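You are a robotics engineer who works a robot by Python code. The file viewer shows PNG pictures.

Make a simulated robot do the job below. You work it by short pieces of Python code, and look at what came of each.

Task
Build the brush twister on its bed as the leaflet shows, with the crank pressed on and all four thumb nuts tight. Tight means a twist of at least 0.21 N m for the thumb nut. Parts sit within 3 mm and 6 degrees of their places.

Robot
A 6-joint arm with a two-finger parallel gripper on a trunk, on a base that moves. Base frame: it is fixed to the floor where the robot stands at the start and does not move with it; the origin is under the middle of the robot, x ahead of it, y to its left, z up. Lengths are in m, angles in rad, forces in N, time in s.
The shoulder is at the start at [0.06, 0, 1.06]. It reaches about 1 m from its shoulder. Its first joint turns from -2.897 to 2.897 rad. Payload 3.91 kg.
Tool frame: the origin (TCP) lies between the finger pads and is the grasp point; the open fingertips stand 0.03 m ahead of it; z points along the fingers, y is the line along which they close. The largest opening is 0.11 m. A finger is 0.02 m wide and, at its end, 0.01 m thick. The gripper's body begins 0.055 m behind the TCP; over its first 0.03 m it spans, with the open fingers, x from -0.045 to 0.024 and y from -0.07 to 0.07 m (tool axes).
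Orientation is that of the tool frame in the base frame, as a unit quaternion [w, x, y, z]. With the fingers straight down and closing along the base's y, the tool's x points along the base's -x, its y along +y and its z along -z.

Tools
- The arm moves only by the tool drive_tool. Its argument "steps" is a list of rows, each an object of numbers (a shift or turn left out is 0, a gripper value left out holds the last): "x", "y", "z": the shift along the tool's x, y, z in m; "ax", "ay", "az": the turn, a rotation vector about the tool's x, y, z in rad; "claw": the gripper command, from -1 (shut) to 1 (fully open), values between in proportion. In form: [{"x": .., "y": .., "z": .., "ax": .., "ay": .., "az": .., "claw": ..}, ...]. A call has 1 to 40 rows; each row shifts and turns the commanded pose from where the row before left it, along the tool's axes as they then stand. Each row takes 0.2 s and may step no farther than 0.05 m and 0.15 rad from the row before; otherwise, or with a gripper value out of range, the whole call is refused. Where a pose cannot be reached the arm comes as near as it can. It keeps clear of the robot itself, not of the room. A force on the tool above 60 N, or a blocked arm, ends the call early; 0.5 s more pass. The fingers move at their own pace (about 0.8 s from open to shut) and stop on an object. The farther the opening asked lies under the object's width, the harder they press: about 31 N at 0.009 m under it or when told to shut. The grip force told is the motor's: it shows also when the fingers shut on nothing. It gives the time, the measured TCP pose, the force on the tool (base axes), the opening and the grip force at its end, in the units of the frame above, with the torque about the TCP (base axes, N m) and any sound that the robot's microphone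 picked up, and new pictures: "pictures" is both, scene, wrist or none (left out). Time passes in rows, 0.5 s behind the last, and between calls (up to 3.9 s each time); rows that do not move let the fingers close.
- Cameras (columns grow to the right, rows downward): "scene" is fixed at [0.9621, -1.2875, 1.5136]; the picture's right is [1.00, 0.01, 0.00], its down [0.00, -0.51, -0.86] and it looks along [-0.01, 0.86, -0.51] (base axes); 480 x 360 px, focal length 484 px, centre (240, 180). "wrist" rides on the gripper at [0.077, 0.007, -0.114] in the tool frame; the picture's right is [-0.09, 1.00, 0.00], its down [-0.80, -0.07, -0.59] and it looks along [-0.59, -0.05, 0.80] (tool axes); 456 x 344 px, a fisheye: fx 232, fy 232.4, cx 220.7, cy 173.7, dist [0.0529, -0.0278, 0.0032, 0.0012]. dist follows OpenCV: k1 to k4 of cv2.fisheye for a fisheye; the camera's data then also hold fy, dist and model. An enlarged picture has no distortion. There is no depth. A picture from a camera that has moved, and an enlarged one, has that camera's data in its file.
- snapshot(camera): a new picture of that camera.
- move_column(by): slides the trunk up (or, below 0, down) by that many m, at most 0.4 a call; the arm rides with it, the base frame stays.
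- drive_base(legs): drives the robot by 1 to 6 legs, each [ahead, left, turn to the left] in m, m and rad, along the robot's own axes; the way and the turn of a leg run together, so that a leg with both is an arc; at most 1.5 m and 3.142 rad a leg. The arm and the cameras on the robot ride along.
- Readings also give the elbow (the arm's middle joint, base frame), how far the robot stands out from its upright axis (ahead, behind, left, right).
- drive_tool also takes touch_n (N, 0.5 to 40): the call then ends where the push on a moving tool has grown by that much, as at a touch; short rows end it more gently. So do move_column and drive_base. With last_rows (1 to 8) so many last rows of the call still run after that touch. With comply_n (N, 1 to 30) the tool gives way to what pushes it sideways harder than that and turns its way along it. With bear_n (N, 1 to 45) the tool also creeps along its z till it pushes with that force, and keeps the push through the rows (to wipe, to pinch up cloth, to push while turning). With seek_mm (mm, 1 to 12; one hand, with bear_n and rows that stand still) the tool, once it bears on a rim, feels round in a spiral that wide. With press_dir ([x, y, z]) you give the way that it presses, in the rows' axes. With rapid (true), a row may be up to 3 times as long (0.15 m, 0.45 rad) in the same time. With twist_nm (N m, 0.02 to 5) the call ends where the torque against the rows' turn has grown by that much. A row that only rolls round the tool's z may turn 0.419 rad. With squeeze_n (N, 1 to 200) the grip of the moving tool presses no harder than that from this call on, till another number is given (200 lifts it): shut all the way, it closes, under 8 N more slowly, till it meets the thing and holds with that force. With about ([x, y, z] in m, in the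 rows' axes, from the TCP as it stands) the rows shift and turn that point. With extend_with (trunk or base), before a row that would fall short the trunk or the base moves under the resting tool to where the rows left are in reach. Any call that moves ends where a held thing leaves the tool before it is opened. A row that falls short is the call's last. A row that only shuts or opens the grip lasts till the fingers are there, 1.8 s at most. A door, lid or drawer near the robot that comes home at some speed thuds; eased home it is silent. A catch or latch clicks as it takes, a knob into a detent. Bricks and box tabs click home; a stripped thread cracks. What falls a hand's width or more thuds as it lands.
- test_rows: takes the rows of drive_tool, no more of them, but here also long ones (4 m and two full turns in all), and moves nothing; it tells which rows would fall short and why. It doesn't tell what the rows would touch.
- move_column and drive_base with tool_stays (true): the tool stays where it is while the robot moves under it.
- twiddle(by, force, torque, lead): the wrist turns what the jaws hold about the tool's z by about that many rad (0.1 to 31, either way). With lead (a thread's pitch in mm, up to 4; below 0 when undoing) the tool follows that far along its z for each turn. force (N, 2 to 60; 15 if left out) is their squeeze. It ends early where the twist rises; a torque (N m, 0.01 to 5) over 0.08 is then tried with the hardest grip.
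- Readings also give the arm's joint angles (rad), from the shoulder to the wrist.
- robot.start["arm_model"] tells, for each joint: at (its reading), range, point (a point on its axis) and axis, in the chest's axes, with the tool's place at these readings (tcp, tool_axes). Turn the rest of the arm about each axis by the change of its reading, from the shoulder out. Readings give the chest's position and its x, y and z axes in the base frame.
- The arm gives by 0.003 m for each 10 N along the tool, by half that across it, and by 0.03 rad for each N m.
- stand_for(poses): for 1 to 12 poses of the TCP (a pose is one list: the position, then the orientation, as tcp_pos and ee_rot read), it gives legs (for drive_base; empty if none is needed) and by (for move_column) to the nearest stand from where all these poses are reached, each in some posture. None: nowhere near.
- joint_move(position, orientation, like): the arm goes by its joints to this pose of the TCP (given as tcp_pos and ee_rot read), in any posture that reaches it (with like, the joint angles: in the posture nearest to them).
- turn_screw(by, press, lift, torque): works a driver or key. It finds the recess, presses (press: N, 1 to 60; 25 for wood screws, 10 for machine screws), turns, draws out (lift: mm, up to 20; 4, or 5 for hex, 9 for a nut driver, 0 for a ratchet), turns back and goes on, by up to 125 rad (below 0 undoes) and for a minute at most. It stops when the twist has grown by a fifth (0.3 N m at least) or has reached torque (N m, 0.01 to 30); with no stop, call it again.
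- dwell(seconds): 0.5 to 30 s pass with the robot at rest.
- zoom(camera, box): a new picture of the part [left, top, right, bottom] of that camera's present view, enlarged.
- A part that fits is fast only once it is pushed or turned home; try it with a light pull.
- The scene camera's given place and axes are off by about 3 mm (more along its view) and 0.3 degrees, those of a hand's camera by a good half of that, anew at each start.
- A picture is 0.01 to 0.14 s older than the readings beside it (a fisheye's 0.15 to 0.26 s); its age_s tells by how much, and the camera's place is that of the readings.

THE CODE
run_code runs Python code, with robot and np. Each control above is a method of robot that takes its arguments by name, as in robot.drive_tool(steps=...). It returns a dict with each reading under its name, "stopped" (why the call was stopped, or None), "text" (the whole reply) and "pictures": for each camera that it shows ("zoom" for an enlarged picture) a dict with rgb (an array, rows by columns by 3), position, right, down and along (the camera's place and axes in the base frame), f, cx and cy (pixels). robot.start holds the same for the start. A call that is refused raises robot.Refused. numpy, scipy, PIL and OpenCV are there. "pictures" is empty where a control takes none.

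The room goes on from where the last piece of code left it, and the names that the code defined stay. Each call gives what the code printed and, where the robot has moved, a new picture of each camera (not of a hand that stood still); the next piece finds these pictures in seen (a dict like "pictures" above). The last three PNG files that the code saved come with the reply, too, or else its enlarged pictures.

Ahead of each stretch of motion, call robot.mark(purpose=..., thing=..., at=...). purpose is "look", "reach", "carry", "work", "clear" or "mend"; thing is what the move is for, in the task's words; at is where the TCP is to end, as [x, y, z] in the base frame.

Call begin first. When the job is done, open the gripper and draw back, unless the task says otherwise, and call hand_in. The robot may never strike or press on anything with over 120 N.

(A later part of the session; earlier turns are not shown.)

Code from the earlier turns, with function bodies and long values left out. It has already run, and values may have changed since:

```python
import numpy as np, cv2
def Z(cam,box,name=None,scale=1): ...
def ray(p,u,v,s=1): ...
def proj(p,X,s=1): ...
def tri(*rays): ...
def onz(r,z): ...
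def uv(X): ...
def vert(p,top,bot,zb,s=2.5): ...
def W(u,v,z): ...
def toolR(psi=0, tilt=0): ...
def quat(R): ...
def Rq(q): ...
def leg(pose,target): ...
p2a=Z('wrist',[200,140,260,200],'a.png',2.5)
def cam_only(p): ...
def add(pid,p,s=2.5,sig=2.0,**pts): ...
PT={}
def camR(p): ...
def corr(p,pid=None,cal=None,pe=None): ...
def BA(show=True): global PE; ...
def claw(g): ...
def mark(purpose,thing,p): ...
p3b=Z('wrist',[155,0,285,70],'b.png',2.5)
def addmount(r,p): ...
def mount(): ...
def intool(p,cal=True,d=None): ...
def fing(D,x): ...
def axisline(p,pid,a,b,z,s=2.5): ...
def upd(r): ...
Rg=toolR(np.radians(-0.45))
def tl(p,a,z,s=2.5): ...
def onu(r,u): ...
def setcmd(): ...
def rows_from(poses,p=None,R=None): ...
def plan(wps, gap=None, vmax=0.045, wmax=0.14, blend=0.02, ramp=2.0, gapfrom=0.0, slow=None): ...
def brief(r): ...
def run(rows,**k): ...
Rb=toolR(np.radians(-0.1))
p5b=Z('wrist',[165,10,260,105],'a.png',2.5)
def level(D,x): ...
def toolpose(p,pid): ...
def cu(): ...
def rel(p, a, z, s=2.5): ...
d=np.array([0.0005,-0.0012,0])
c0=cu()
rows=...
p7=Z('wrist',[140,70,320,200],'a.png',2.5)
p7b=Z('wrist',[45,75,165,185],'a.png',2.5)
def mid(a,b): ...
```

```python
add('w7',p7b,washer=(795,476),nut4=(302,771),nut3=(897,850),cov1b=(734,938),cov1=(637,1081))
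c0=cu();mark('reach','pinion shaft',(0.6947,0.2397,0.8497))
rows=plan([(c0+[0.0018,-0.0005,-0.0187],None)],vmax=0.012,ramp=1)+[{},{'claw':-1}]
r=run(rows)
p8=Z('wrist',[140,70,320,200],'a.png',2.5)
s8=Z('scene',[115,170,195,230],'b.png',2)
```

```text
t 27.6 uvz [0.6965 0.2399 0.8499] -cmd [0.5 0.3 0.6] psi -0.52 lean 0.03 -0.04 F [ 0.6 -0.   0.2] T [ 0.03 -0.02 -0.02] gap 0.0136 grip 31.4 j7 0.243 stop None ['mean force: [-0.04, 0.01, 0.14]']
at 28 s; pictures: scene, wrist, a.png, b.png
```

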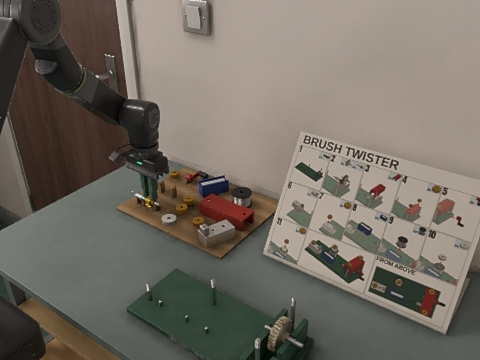

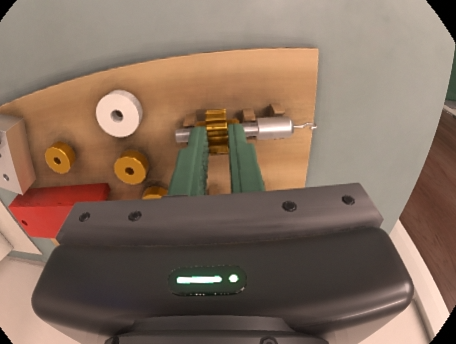

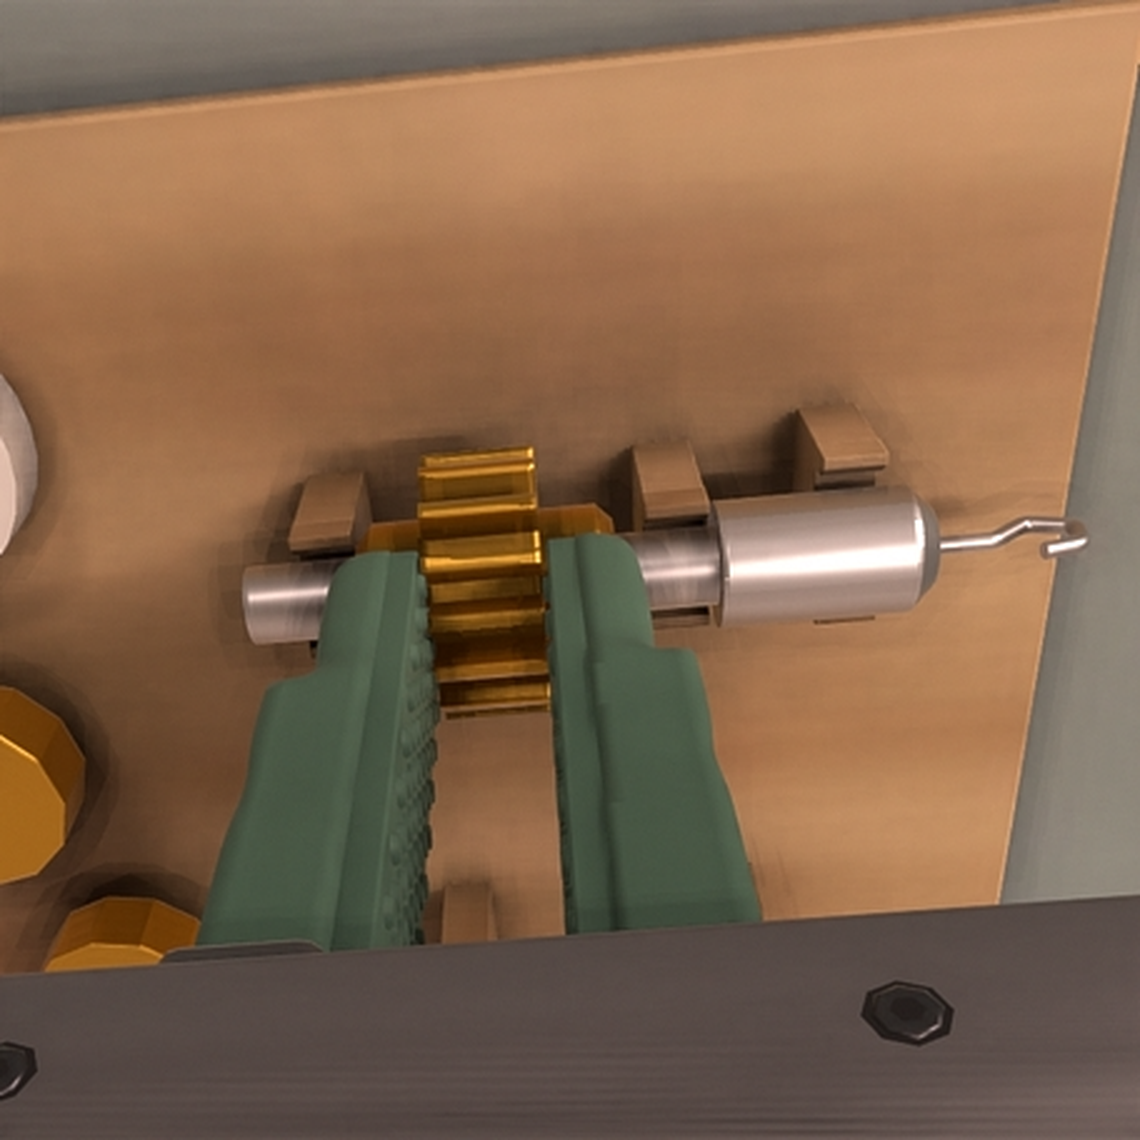

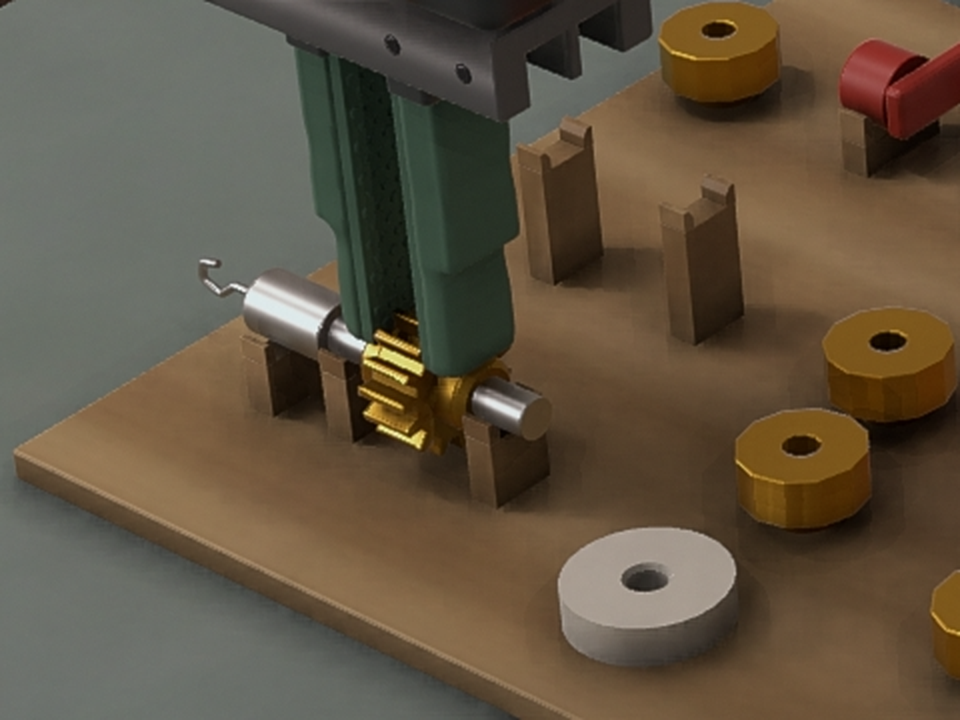

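```python
for a,b in [((246,568),(255,642)),((716,500),(722,626)),((905,488),(910,610))]: print((tl(p8,a,0.040)+tl(p8,b,0.040))/2)
c0=cu()
mark('carry','pinion shaft',(1.2286,-0.015,0.905))
rows=plan([((c0[0],c0[1],0.885),None,0.02),((0.74,0.215,0.93),None),((1.18,-0.008,0.958),Rb),((1.2278,-0.015,0.945),Rb,0.03),((1.2278,-0.015,0.905),Rb,0.02)])
r=run(rows)
p9=Z('wrist',[140,50,320,200],'a.png',2.5)
s9=Z('scene',[225,295,312,360],'b.png',2)
```

```text
[-0.0006 -0.0315  0.04  ]
[-0.0003  0.0293  0.04  ]
[-0.0005  0.0531  0.04  ]
t 32.8 uvz [ 1.2266 -0.0162  0.9052] -cmd [-1.2 -1.2  0.2] psi -0.04 lean -0.24 -0.14 F [-0.4  0.1 -1.3] T [-0.03 -0.02 -0.04] gap 0.0135 grip 30.6 j7 -0.859 stop None []
at 33 s; pictures: scene, wrist, a.png, b.png
```

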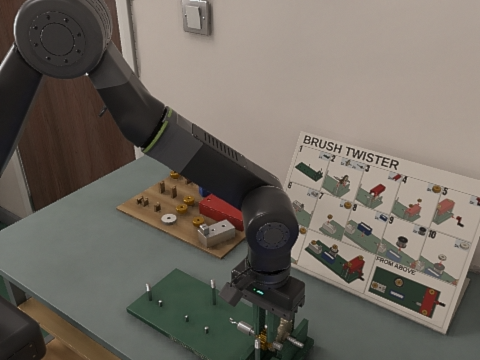

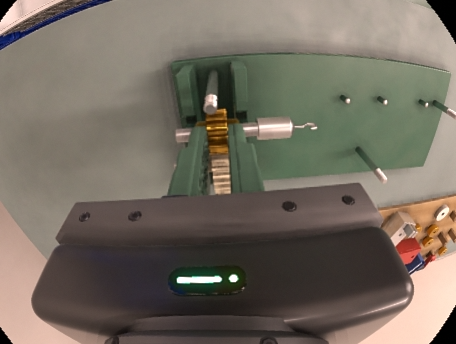

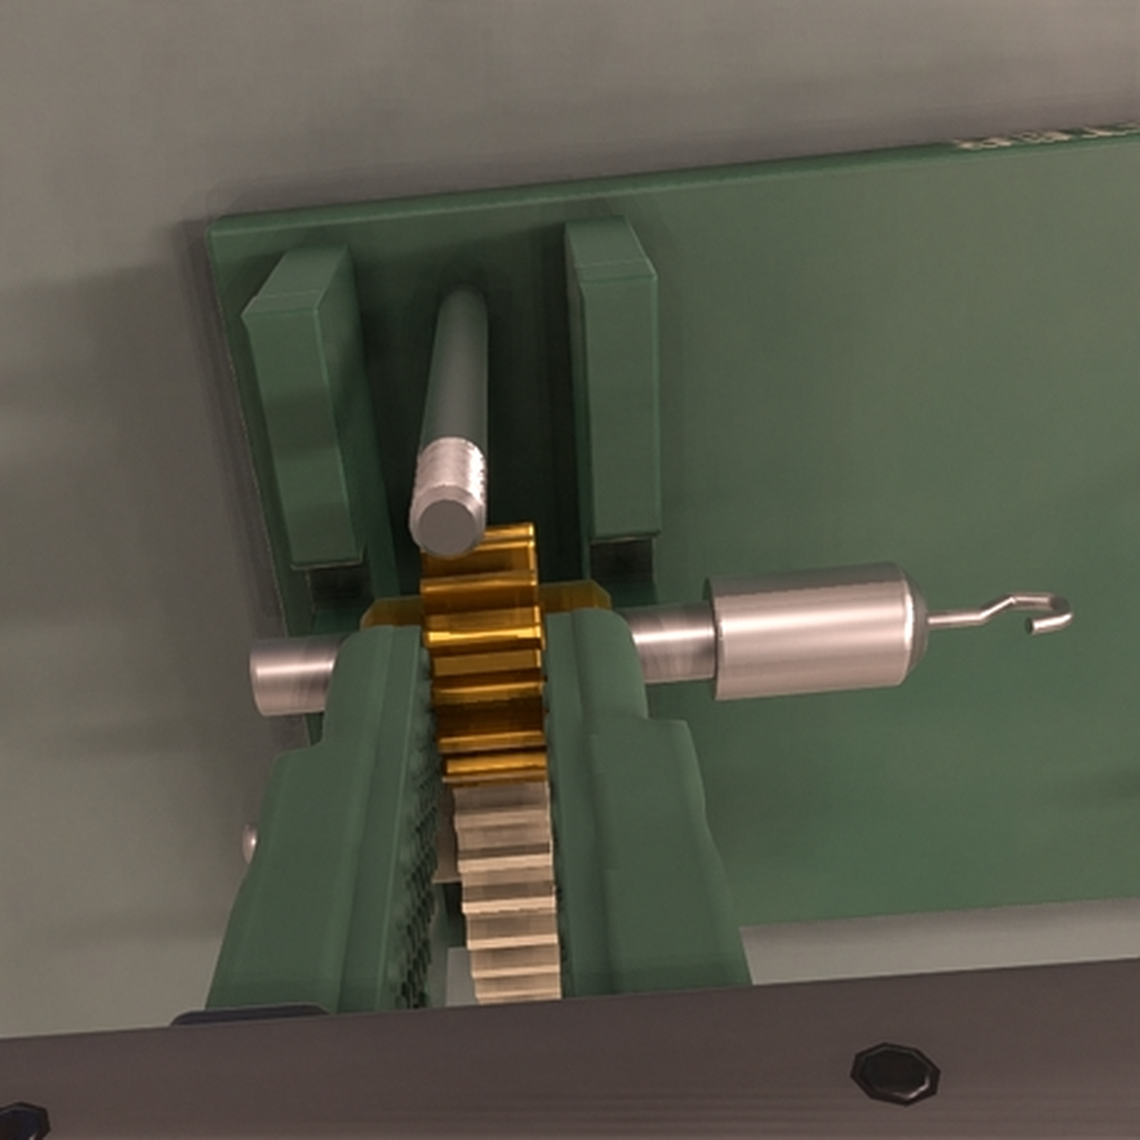

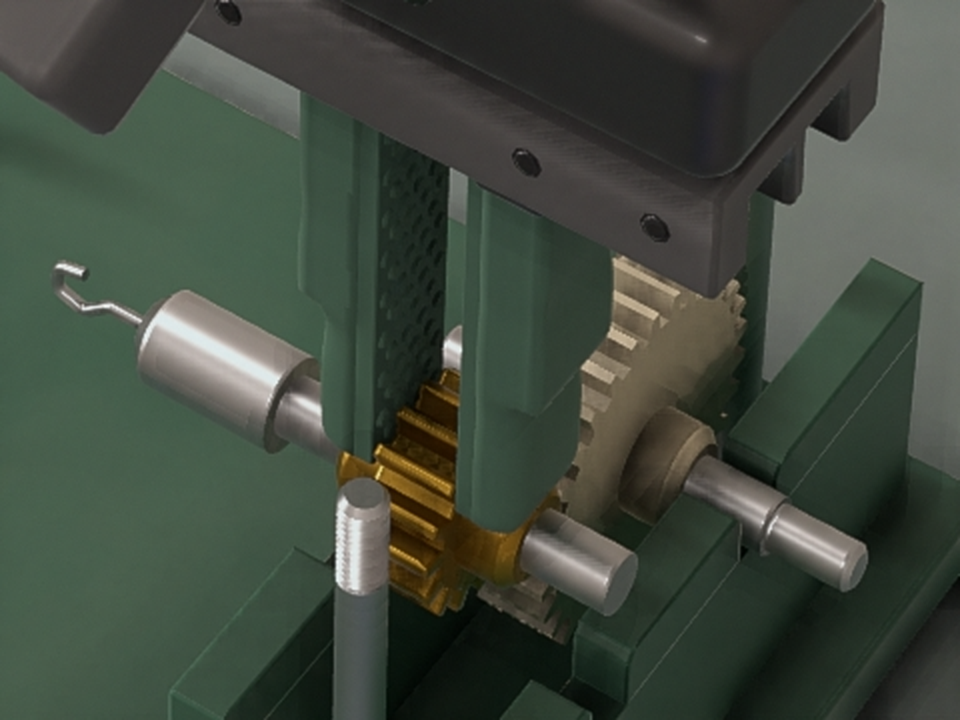

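```python
p9b=Z('wrist',[330,80,456,195],'a.png',2.5)
add('w9',p9,studN=(447,525),wiFL=(657,275),woFL=(243,316),woFR=(318,309),wiFR=(582,281))
add('w5',p5b,woFL=(166,140),woFR=(298,125),wiFR=(752,75))
for n in ['studA','pin1','pin2','pin3','studS']: print(n,proj(corr(p9b),PT[n],2.5))
```

```text
studA [1066.4742  456.4155]
pin1 [716.631  426.8293]
pin2 [362.303  459.9224]
pin3 [116.4937 482.4286]
studS [326.3984 869.0702]
at 33 s; pictures: a.png
```

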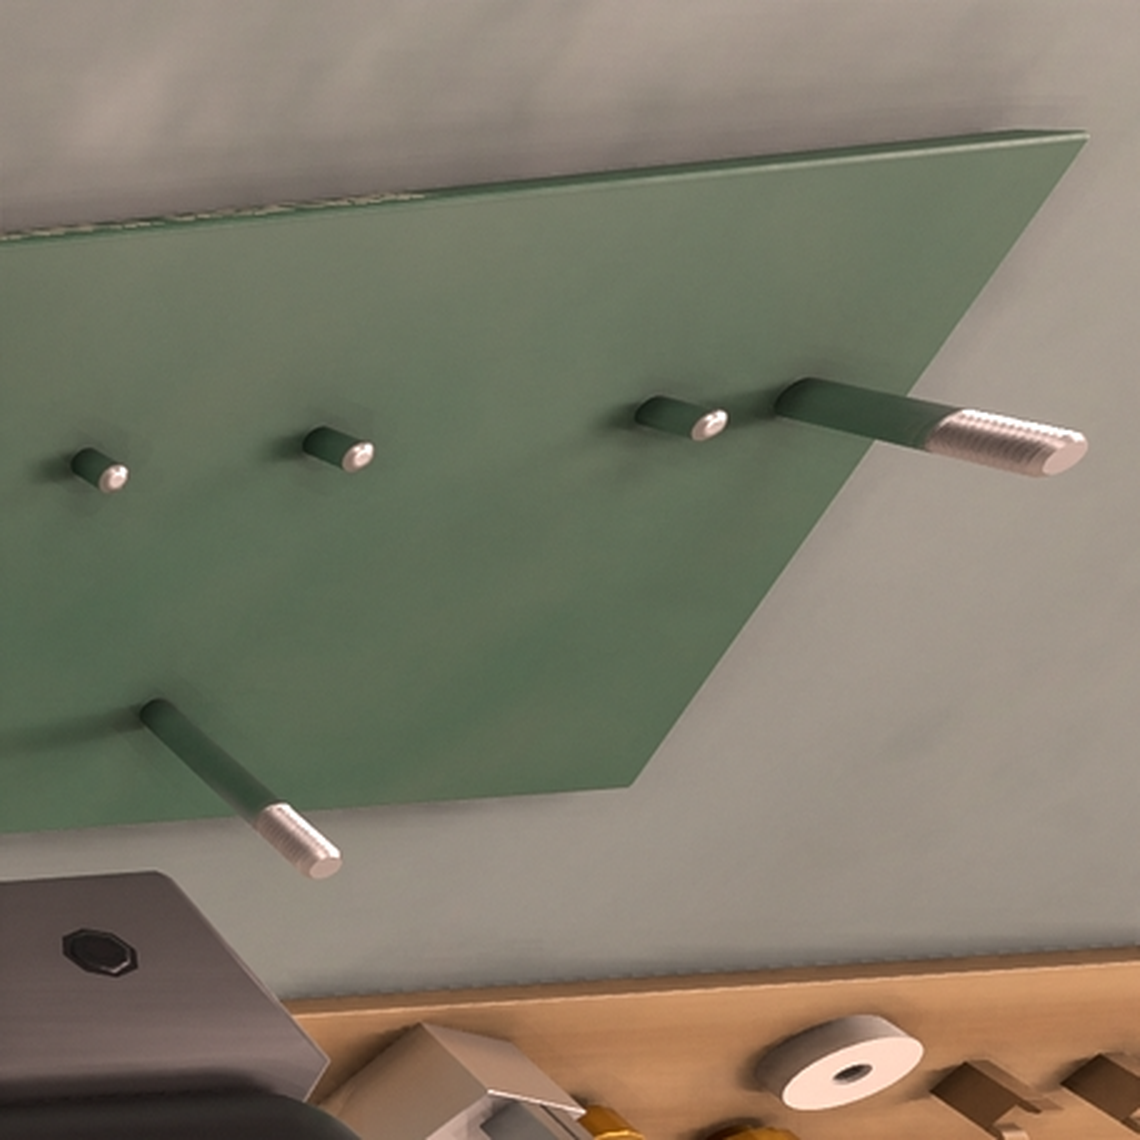

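```python
add('w9',p9b,studA=(1063,460),pin1=(713,426),pin2=(360,457),pin3=(115,479),studS=(324,868),bedFL=(1088,137),bedBL=(633,785),washer=(852,1073))
BA(show=['studN','studR','wiFL','wiFR','woFL','woFR','pin3'])
tp,tR=toolpose(p9,'w9');print('tool',uv(tp))
for a,b in [((253,641),(262,716)),((706,578),(716,698)),((893,561),(900,683))]:
    x=(tl(p9,a,0.040)+tl(p9,b,0.040))/2;print(x,uv(tp+tR@x))
c=corr(p9,'w9')
for q in [(289,561),(363,555),(594,531),(661,525)]: print(uv(onz(ray(c,*q,2.5),PT['wiFL'][2])))
```

```text
rms 0.45 S [-1.8466 -0.8815 -0.502   1.2465 -4.2652  0.7337] 
W [ 1.1289  1.3607 -0.1336  1.8179  2.6594  3.8504] +- [0.1664 0.265  0.8701 1.006  0.7103 0.8345]
outl []
pin3 [ 1.0937 -0.0149  0.8095] [0.5 0.5 0.9]
studR [1.2284 0.0724 0.8928] [0.6 0.6 1. ]
studN [ 1.2284 -0.044   0.8928] [0.5 0.5 0.9]
wiFL [ 1.2016 -0.0558  0.8428] [0.5 0.5 0.9]
woFL [ 1.2555 -0.0558  0.842 ] [0.6 0.5 1.7]
woFR [ 1.2455 -0.0558  0.8422] [0.6 0.5 1.6]
wiFR [ 1.2114 -0.0557  0.8406] [0.5 0.5 1.6]
{'w3': [0.5, 1.1, -0.1, 0.4, -0.1, 0.9], 'w5': [-1.0, -0.4, -0.2, 0.0, 0.5, -0.4], 'w7': [-0.8, 0.6, 0.0, 0.1, 0.1, 0.1], 'w9': [0.3, 0.0, 0.5, -0.3, -0.3, 1.3]}
tool [ 1.227  -0.0162  0.9059]
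[-0.0007 -0.0314  0.04  ] [ 1.2582 -0.0156  0.8657]
[-0.0005  0.0292  0.04  ] [ 1.1977 -0.0158  0.866 ]
[-0.0004  0.0533  0.04  ] [ 1.1736 -0.0159  0.8661]
[ 1.2555 -0.0227  0.8428]
[ 1.2447 -0.0226  0.8428]
[ 1.2112 -0.0231  0.8428]
[ 1.2016 -0.0231  0.8428]
at 33 s; pictures: none, as the robot has not moved
```

```python
c0=cu();d=np.array([0.0011,0.0004,0])
mark('carry','pinion shaft',(1.2284,-0.0157,0.877))
rows=plan([(c0+d+[0,0,-0.006],None),(c0+d+[0,0,-0.033],None)],vmax=0.004,blend=0.002,ramp=1)
r=run(rows,touch_n=7)
p10=Z('wrist',[140,50,320,200],'a.png',2)
s10=Z('scene',[225,295,312,360],'b.png',2)
```

```text
t 35.2 uvz [ 1.2288 -0.0149  0.8756] -cmd [-0.1 -0.3  3.6] psi -0.00 lean -0.18 -0.17 F [ 0.6 -0.4 -0.4] T [-0.02 -0.02 -0.01] gap 0.0135 grip 30.9 j7 -0.859 stop stopped in row 9: the force on the tool changed by as much as was asked; the commanded pose now lies on the row's line, as far along as the tool got ["stopped in row 9: the force on the tool changed by as much as was asked; the commanded pose now lies on the row's line, as far along as the tool got"]
  (cmd reset to measured)
at 35 s; pictures: scene, wrist, a.png, b.png
```

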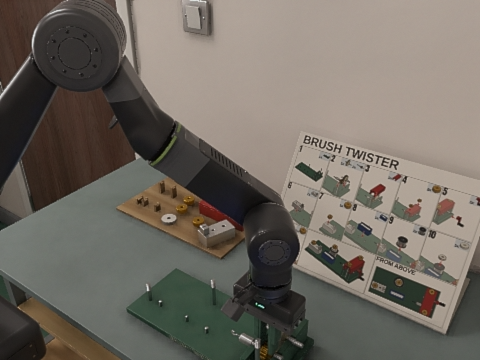

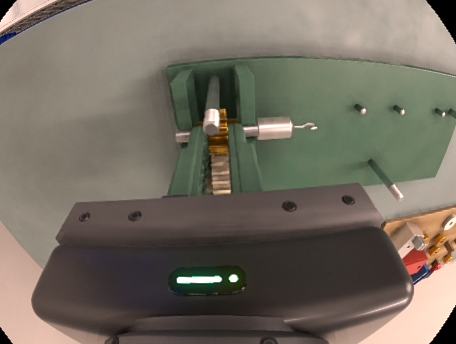

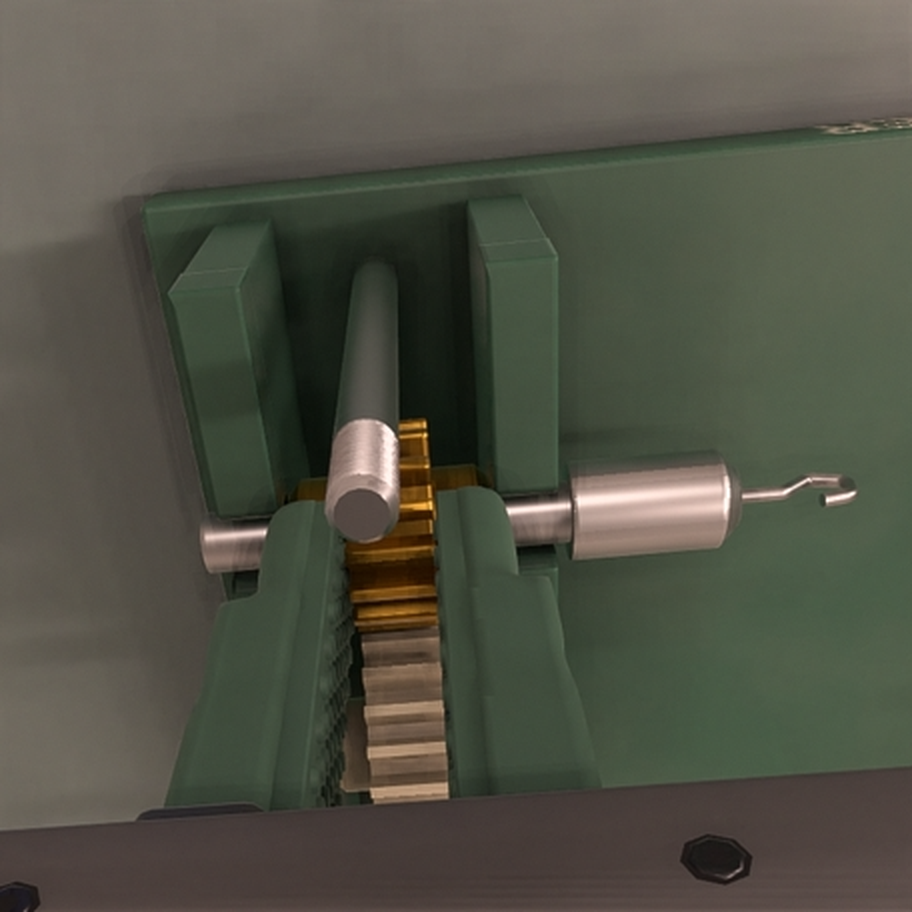

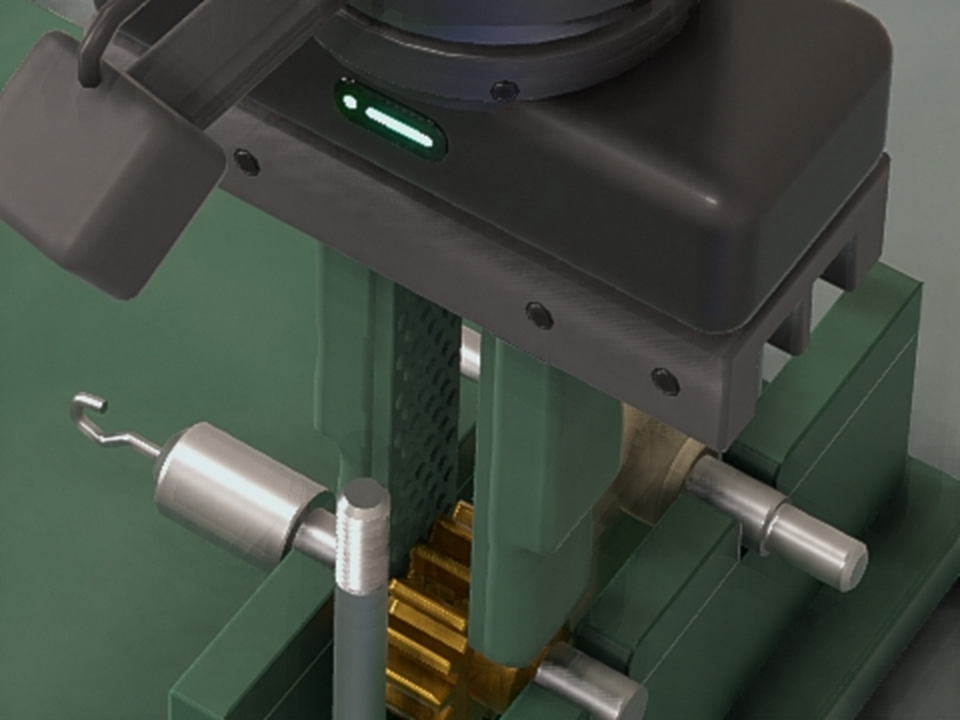

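```python
c0=cu()
hc=(uv(PT['covh1'])+uv(PT['covh2']))/2;dh=uv(PT['covh2']-PT['covh1']);yawc=np.arctan2(dh[1],dh[0]);print(hc,np.degrees(yawc),np.linalg.norm(dh))
for a,b in (('cov1','cov2'),('cov4','cov3')):
    e=uv(PT[b]-PT[a]);print(np.degrees(np.arctan2(e[1],e[0])))
mark('clear','pinion shaft',(c0[0],c0[1],0.93))
r=run([{'claw':claw(0.028)}])
Rc=toolR(np.radians(-90)+yawc)
mark('reach','cover',(hc[0],hc[1],0.872))
rows=plan([((c0[0],c0[1],0.935),None,0.03),((1.17,0.03,0.955),toolR(np.radians(-12))),((0.93,0.24,0.935),toolR(np.radians(-80))),((hc[0],hc[1],0.90),Rc,0.035),((hc[0],hc[1],0.872),Rc,0.02)],gap=0.064,gapfrom=0.25)
print(len(rows),robot.test_rows(steps=rows)['text'])
r=run(rows)
p11=Z('wrist',[100,20,330,200],'a.png',2.5)
s11=Z('scene',[225,295,312,360],'b.png',2)
```

```text
[0.8874 0.3196 0.823 ] -0.5736960966960531 0.11576371651393369
-0.6327776429455305
-0.6444142605906783
t 36.0 uvz [ 1.2287 -0.0147  0.8757] -cmd [-0.   0.2  0.1] psi 0.01 lean -0.15 -0.22 F [ 0.2  0.  -0.1] T [-0.02  0.02 -0.03] gap 0.0283 grip 0.1 j7 -0.859 stop None ['mean force: [-0.12, -0.14, 0.1]']
18 every row is in reach
t 40.2 uvz [0.886  0.3218 0.8712] -cmd [-1.4  2.2 -0.8] psi -90.81 lean 0.25 0.32 F [ 0.1  0.3 -0.1] T [ 0.02 -0.02  0.02] gap 0.0645 grip 0.1 j7 1.501 stop None []
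at 40 s; pictures: scene, wrist, a.png, b.png
```

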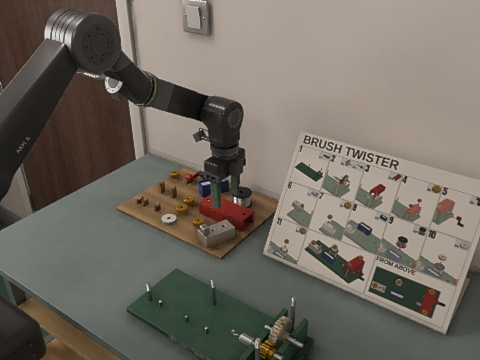

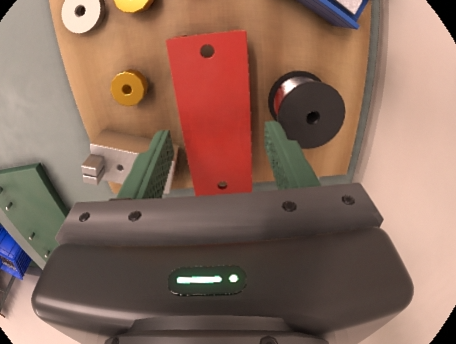

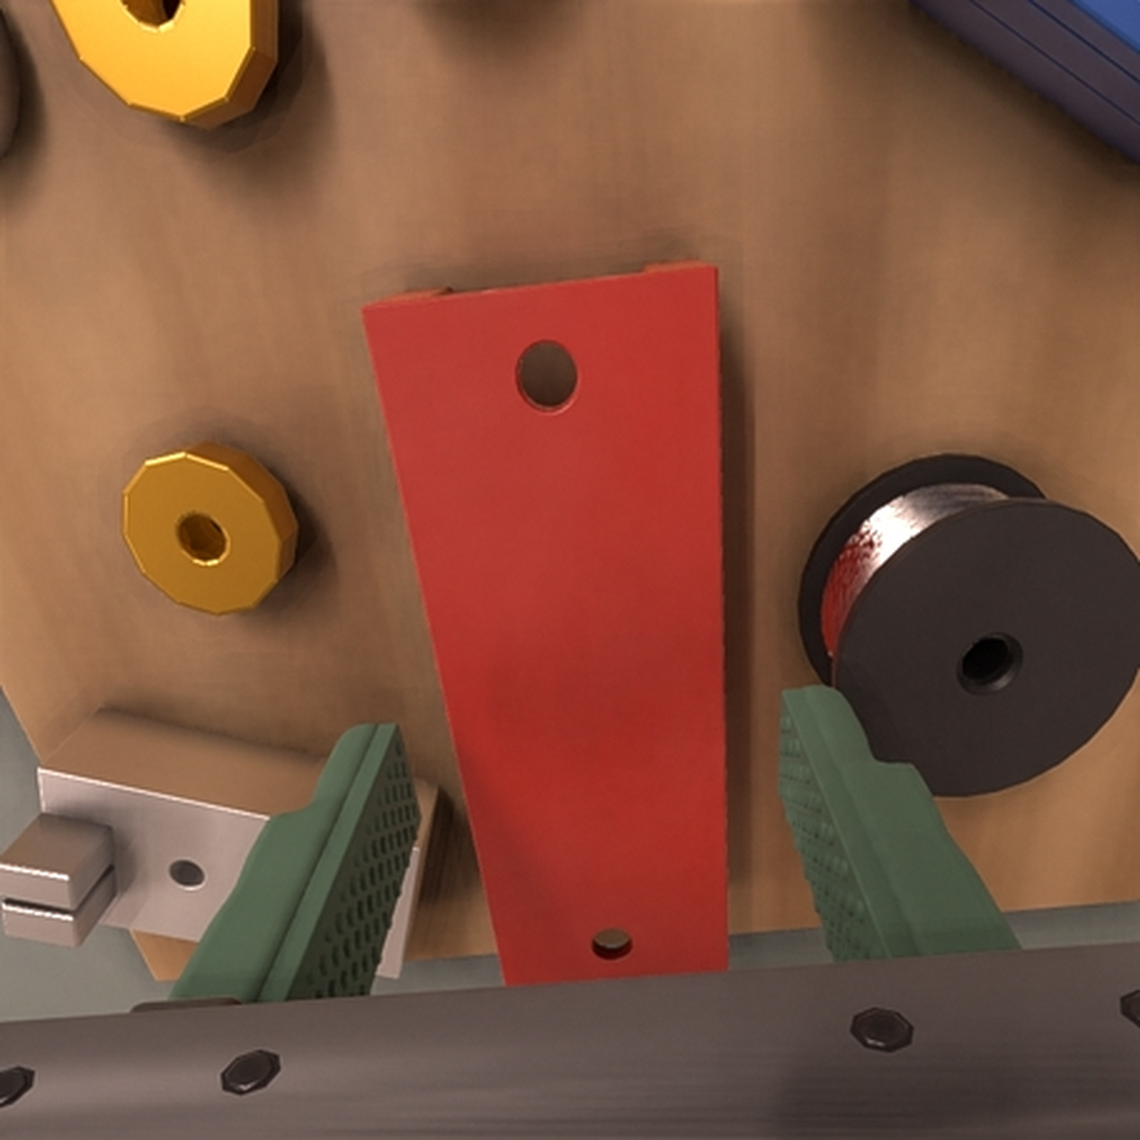

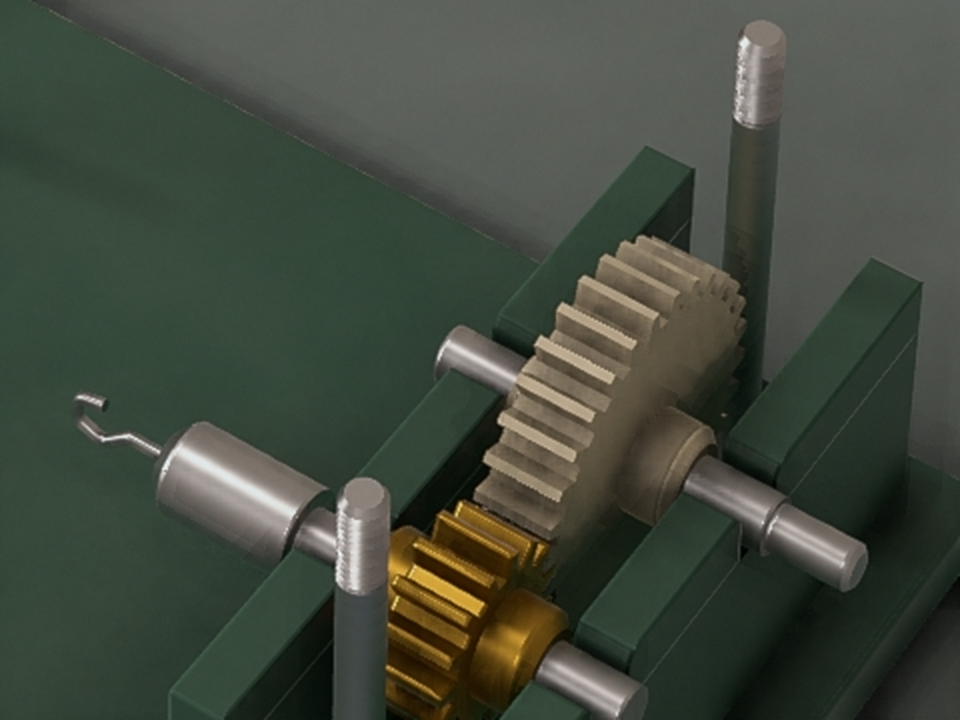

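```python
add('w11',p11,covh1=(547,375),covh2=(612,943),cov1=(363,308),cov4=(714,267),spool=(990,662),nut4=(203,538),blkh=(188,874),blk4=(39,768))
p11b=Z('wrist',[270,0,380,50],'a.png',2.5)
p11c=Z('wrist',[55,0,160,110],'b.png',2.5)
BA(show=['covh1','covh2','cov1','cov4','spool','nut4','blkH','blkh'])
tp,tR=toolpose(p11,'w11');print('tool',uv(tp),uv(tR[:,0]),uv(tR[:,2]))
c=corr(p11,'w11');print('spool edge',uv(onz(ray(c,833,670,2.5),PT['spool'][2])),'hole',axisline(p11,'w11',(516,378),(579,372),PT['covh1'][2]))
```

```text
rms 0.45 S [-1.2765 -0.6221  0.1821  0.9565 -4.3816  0.8826] 
W [1.1288 1.3704 0.8697 2.1323 2.8442 3.7898] +- [0.1652 0.2609 0.719  0.9717 0.6915 0.8299]
outl []
nut4 [0.851 0.251 0.805] [0.4 0.4 0.7]
spool [0.8826 0.3951 0.8272] [0.5 0.5 0.8]
covh1 [0.8294 0.321  0.8219] [0.4 0.4 0.8]
covh2 [0.9452 0.3198 0.8218] [0.5 0.4 0.8]
cov4 [0.818  0.3476 0.8217] [0.5 0.4 0.8]
cov1 [0.8175 0.2946 0.821 ] [0.4 0.4 0.8]
blkH [0.9289 0.2543 0.8168] [0.4 0.4 0.7]
blkh [0.9183 0.2263 0.8168] [0.4 0.4 0.7]
{'w3': [0.5, 1.3, -0.2, 0.5, -0.0, 1.0], 'w5': [-0.9, -0.3, -0.3, 0.0, 0.4, -0.5], 'w7': [-0.9, 0.8, -0.1, 0.2, 0.2, 0.1], 'w9': [0.4, 0.1, 0.4, -0.3, -0.4, 1.2]}
tool [0.8859 0.3217 0.8715] [-0.9999  0.0152 -0.0044] [ 0.0045  0.0053 -1.    ]
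spool edge [0.8808 0.3667 0.8272] hole (array([0.8292, 0.3211, 0.8219]), np.float64(0.009927449116357354))
at 40 s; pictures: a.png, b.png
```

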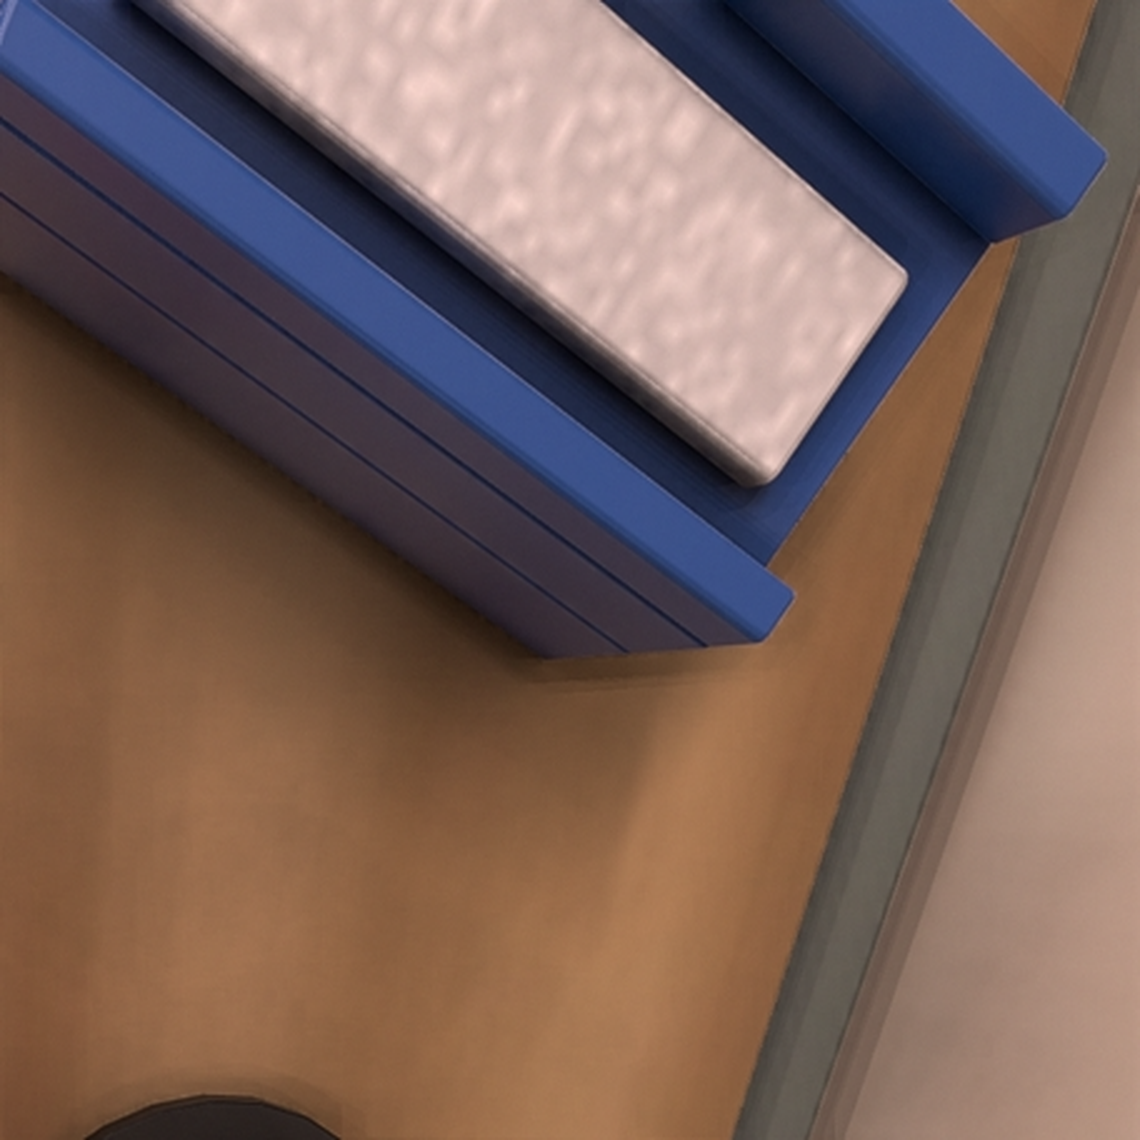

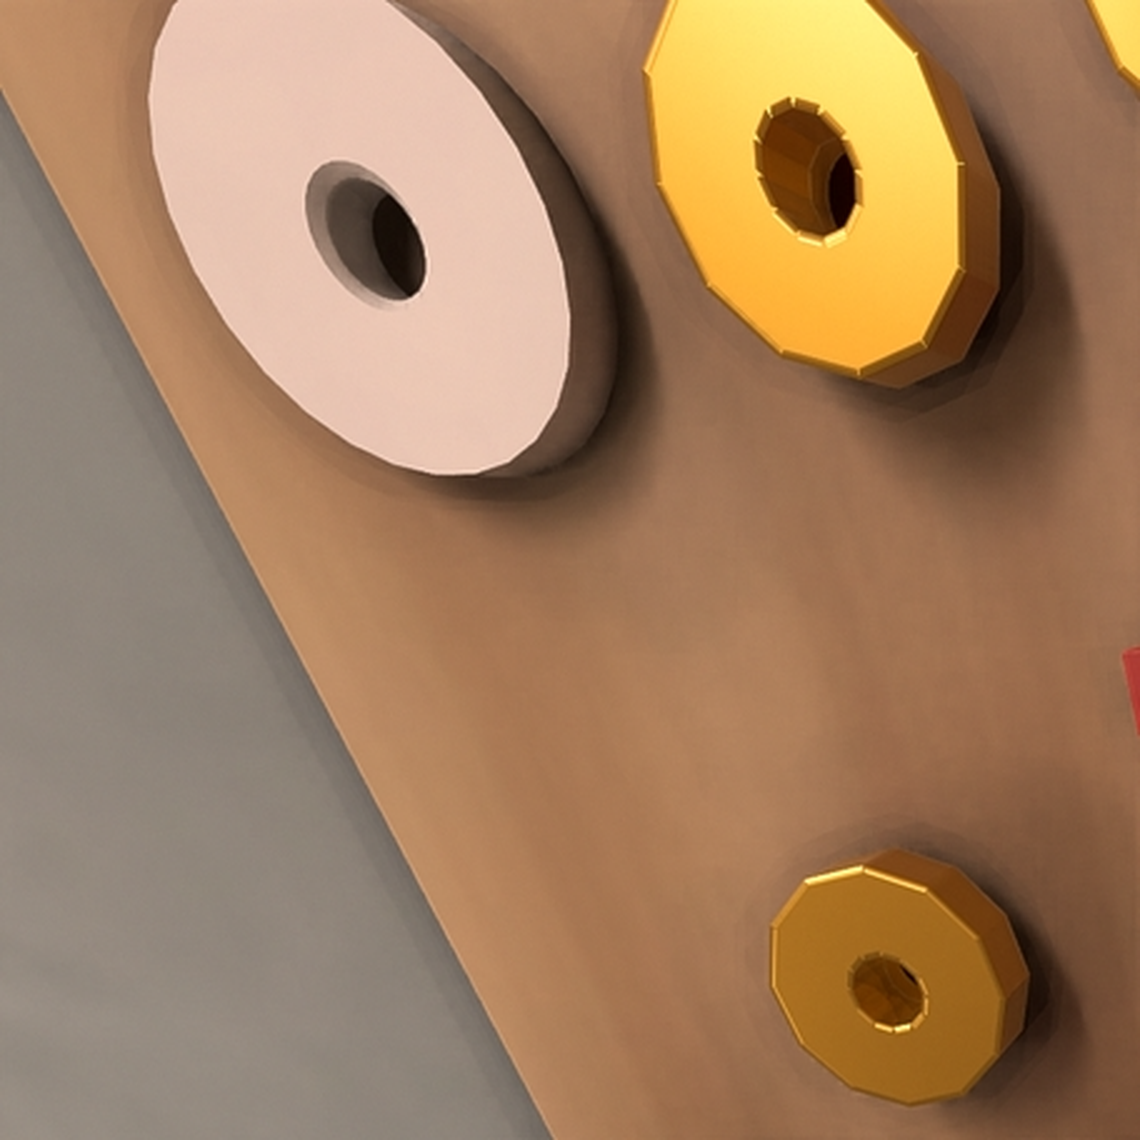

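```python
add('w11',p11b,bl3=(765,642),bl2=(1108,157))
add('w11',p11c,washer=(366,235),nut3=(808,171),nut4=(888,993))
c0=cu();mark('reach','cover',(0.8873,0.3204,0.834))
rows=plan([(c0+[0.0008,-0.0012,-0.012],None),(c0+[0.0008,-0.0012,-0.0372],None)],vmax=0.018,ramp=1,gap=0.061,blend=0.004)+[{},{'claw':-1}]
r=run(rows)
p12=Z('wrist',[140,15,300,195],'a.png',2.5)
```

```text
t 42.2 uvz [0.8862 0.3189 0.8348] -cmd [-2.   0.5  0. ] psi -90.79 lean 0.26 0.20 F [ 1.5  0.5 -0.5] T [0.04 0.2  0.02] gap 0.0537 grip 30.9 j7 1.501 stop None ['mean force: [0.0, -0.07, 0.17]']
at 42 s; pictures: scene, wrist, a.png
```

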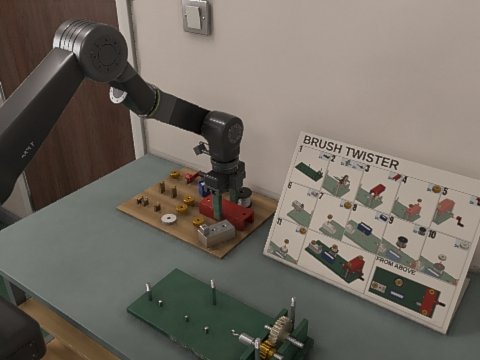

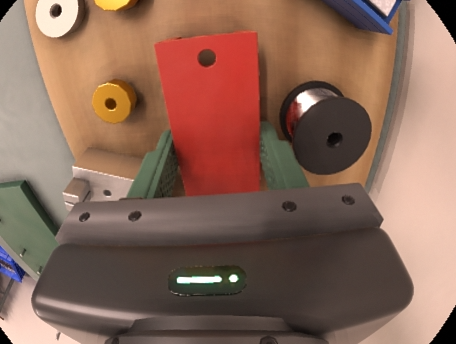

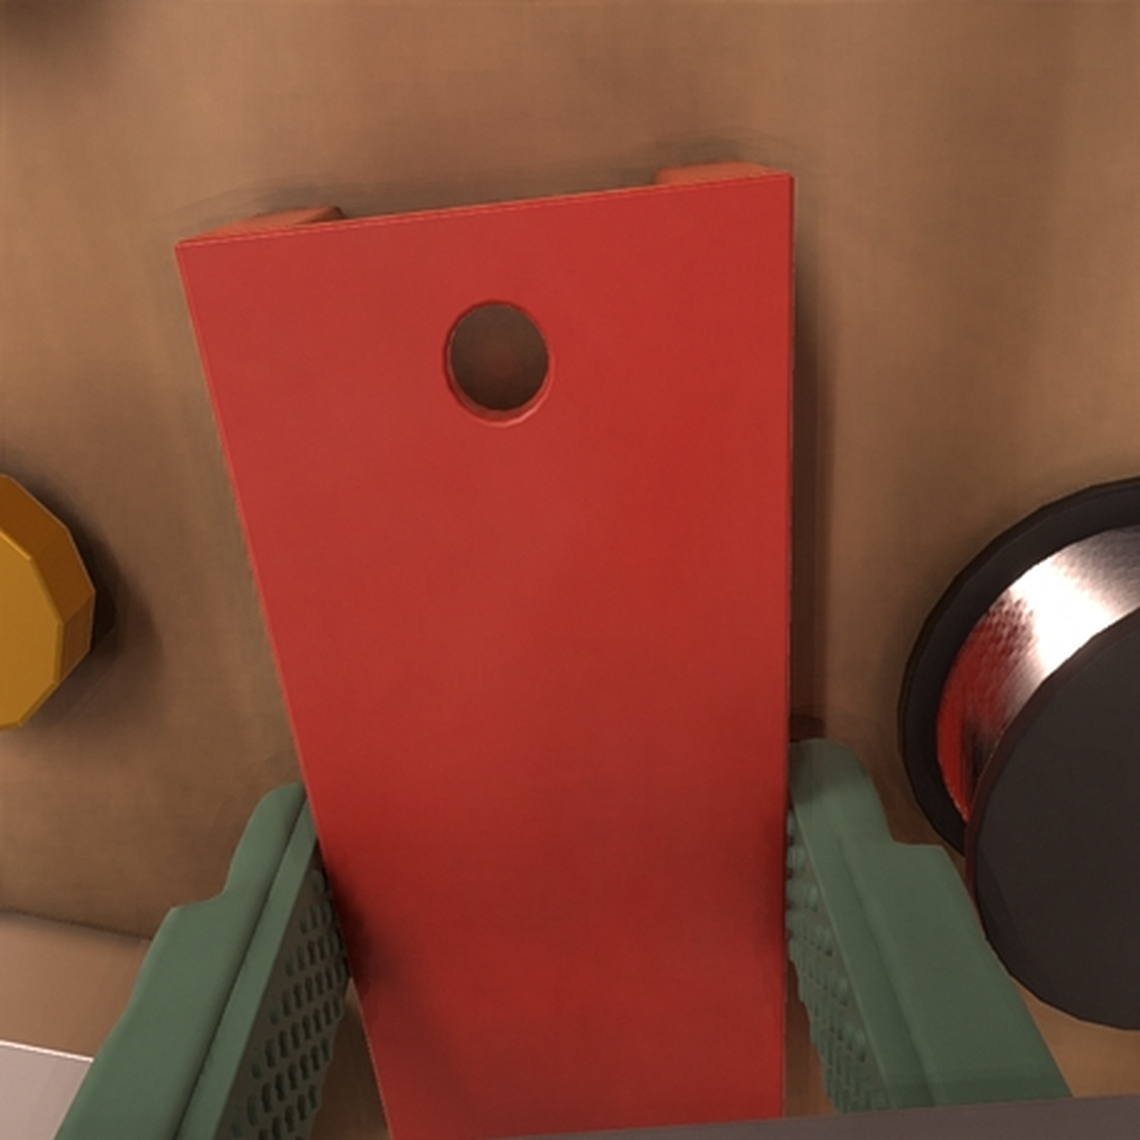

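```python
zc=0.0126
for q in [(498,363),(176,245),(793,175),(390,1135),(784,1112)]: print(q,tl(p12,q,zc))
c0=cu();sm=uv((PT['studN']+PT['studR'])/2);ds=uv(PT['studR']-PT['studN']);print(sm,ds)
Rb=toolR(np.arctan2(-ds[0],ds[1]))
mark('carry','cover',(sm[0],sm[1],0.915))
rows=plan([((c0[0],c0[1],0.89),None,0.022),((0.92,0.25,0.94),toolR(np.radians(-75))),((1.19,0.035,0.975),Rb),((sm[0],sm[1],0.96),Rb,0.03),((sm[0],sm[1],0.916),Rb,0.02)])
print(len(rows),robot.test_rows(steps=rows)['text'])
r=run(rows)
p13=Z('wrist',[140,15,300,195],'a.png',2.5)
s13=Z('scene',[225,280,332,360],'b.png',2.5)
```

```text
(498, 363) [ 0.0571 -0.      0.0126]
(176, 245) [ 0.0687 -0.0268  0.0126]
(793, 175) [0.0689 0.0266 0.0126]
(390, 1135) [-0.0349 -0.0266  0.0126]
(784, 1112) [-0.0358  0.027   0.0126]
[1.2285 0.015  0.8917] [-0.0001  0.1165  0.0001]
20 every row is in reach
t 46.7 uvz [1.2273 0.0159 0.9165] -cmd [-1.2  0.9  0.5] psi -0.32 lean 0.05 0.06 F [ 1.  -0.7 -3.7] T [-0.02  0.01  0.  ] gap 0.0537 grip 30.8 j7 -0.813 stop None []
at 47 s; pictures: scene, wrist, a.png, b.png
```

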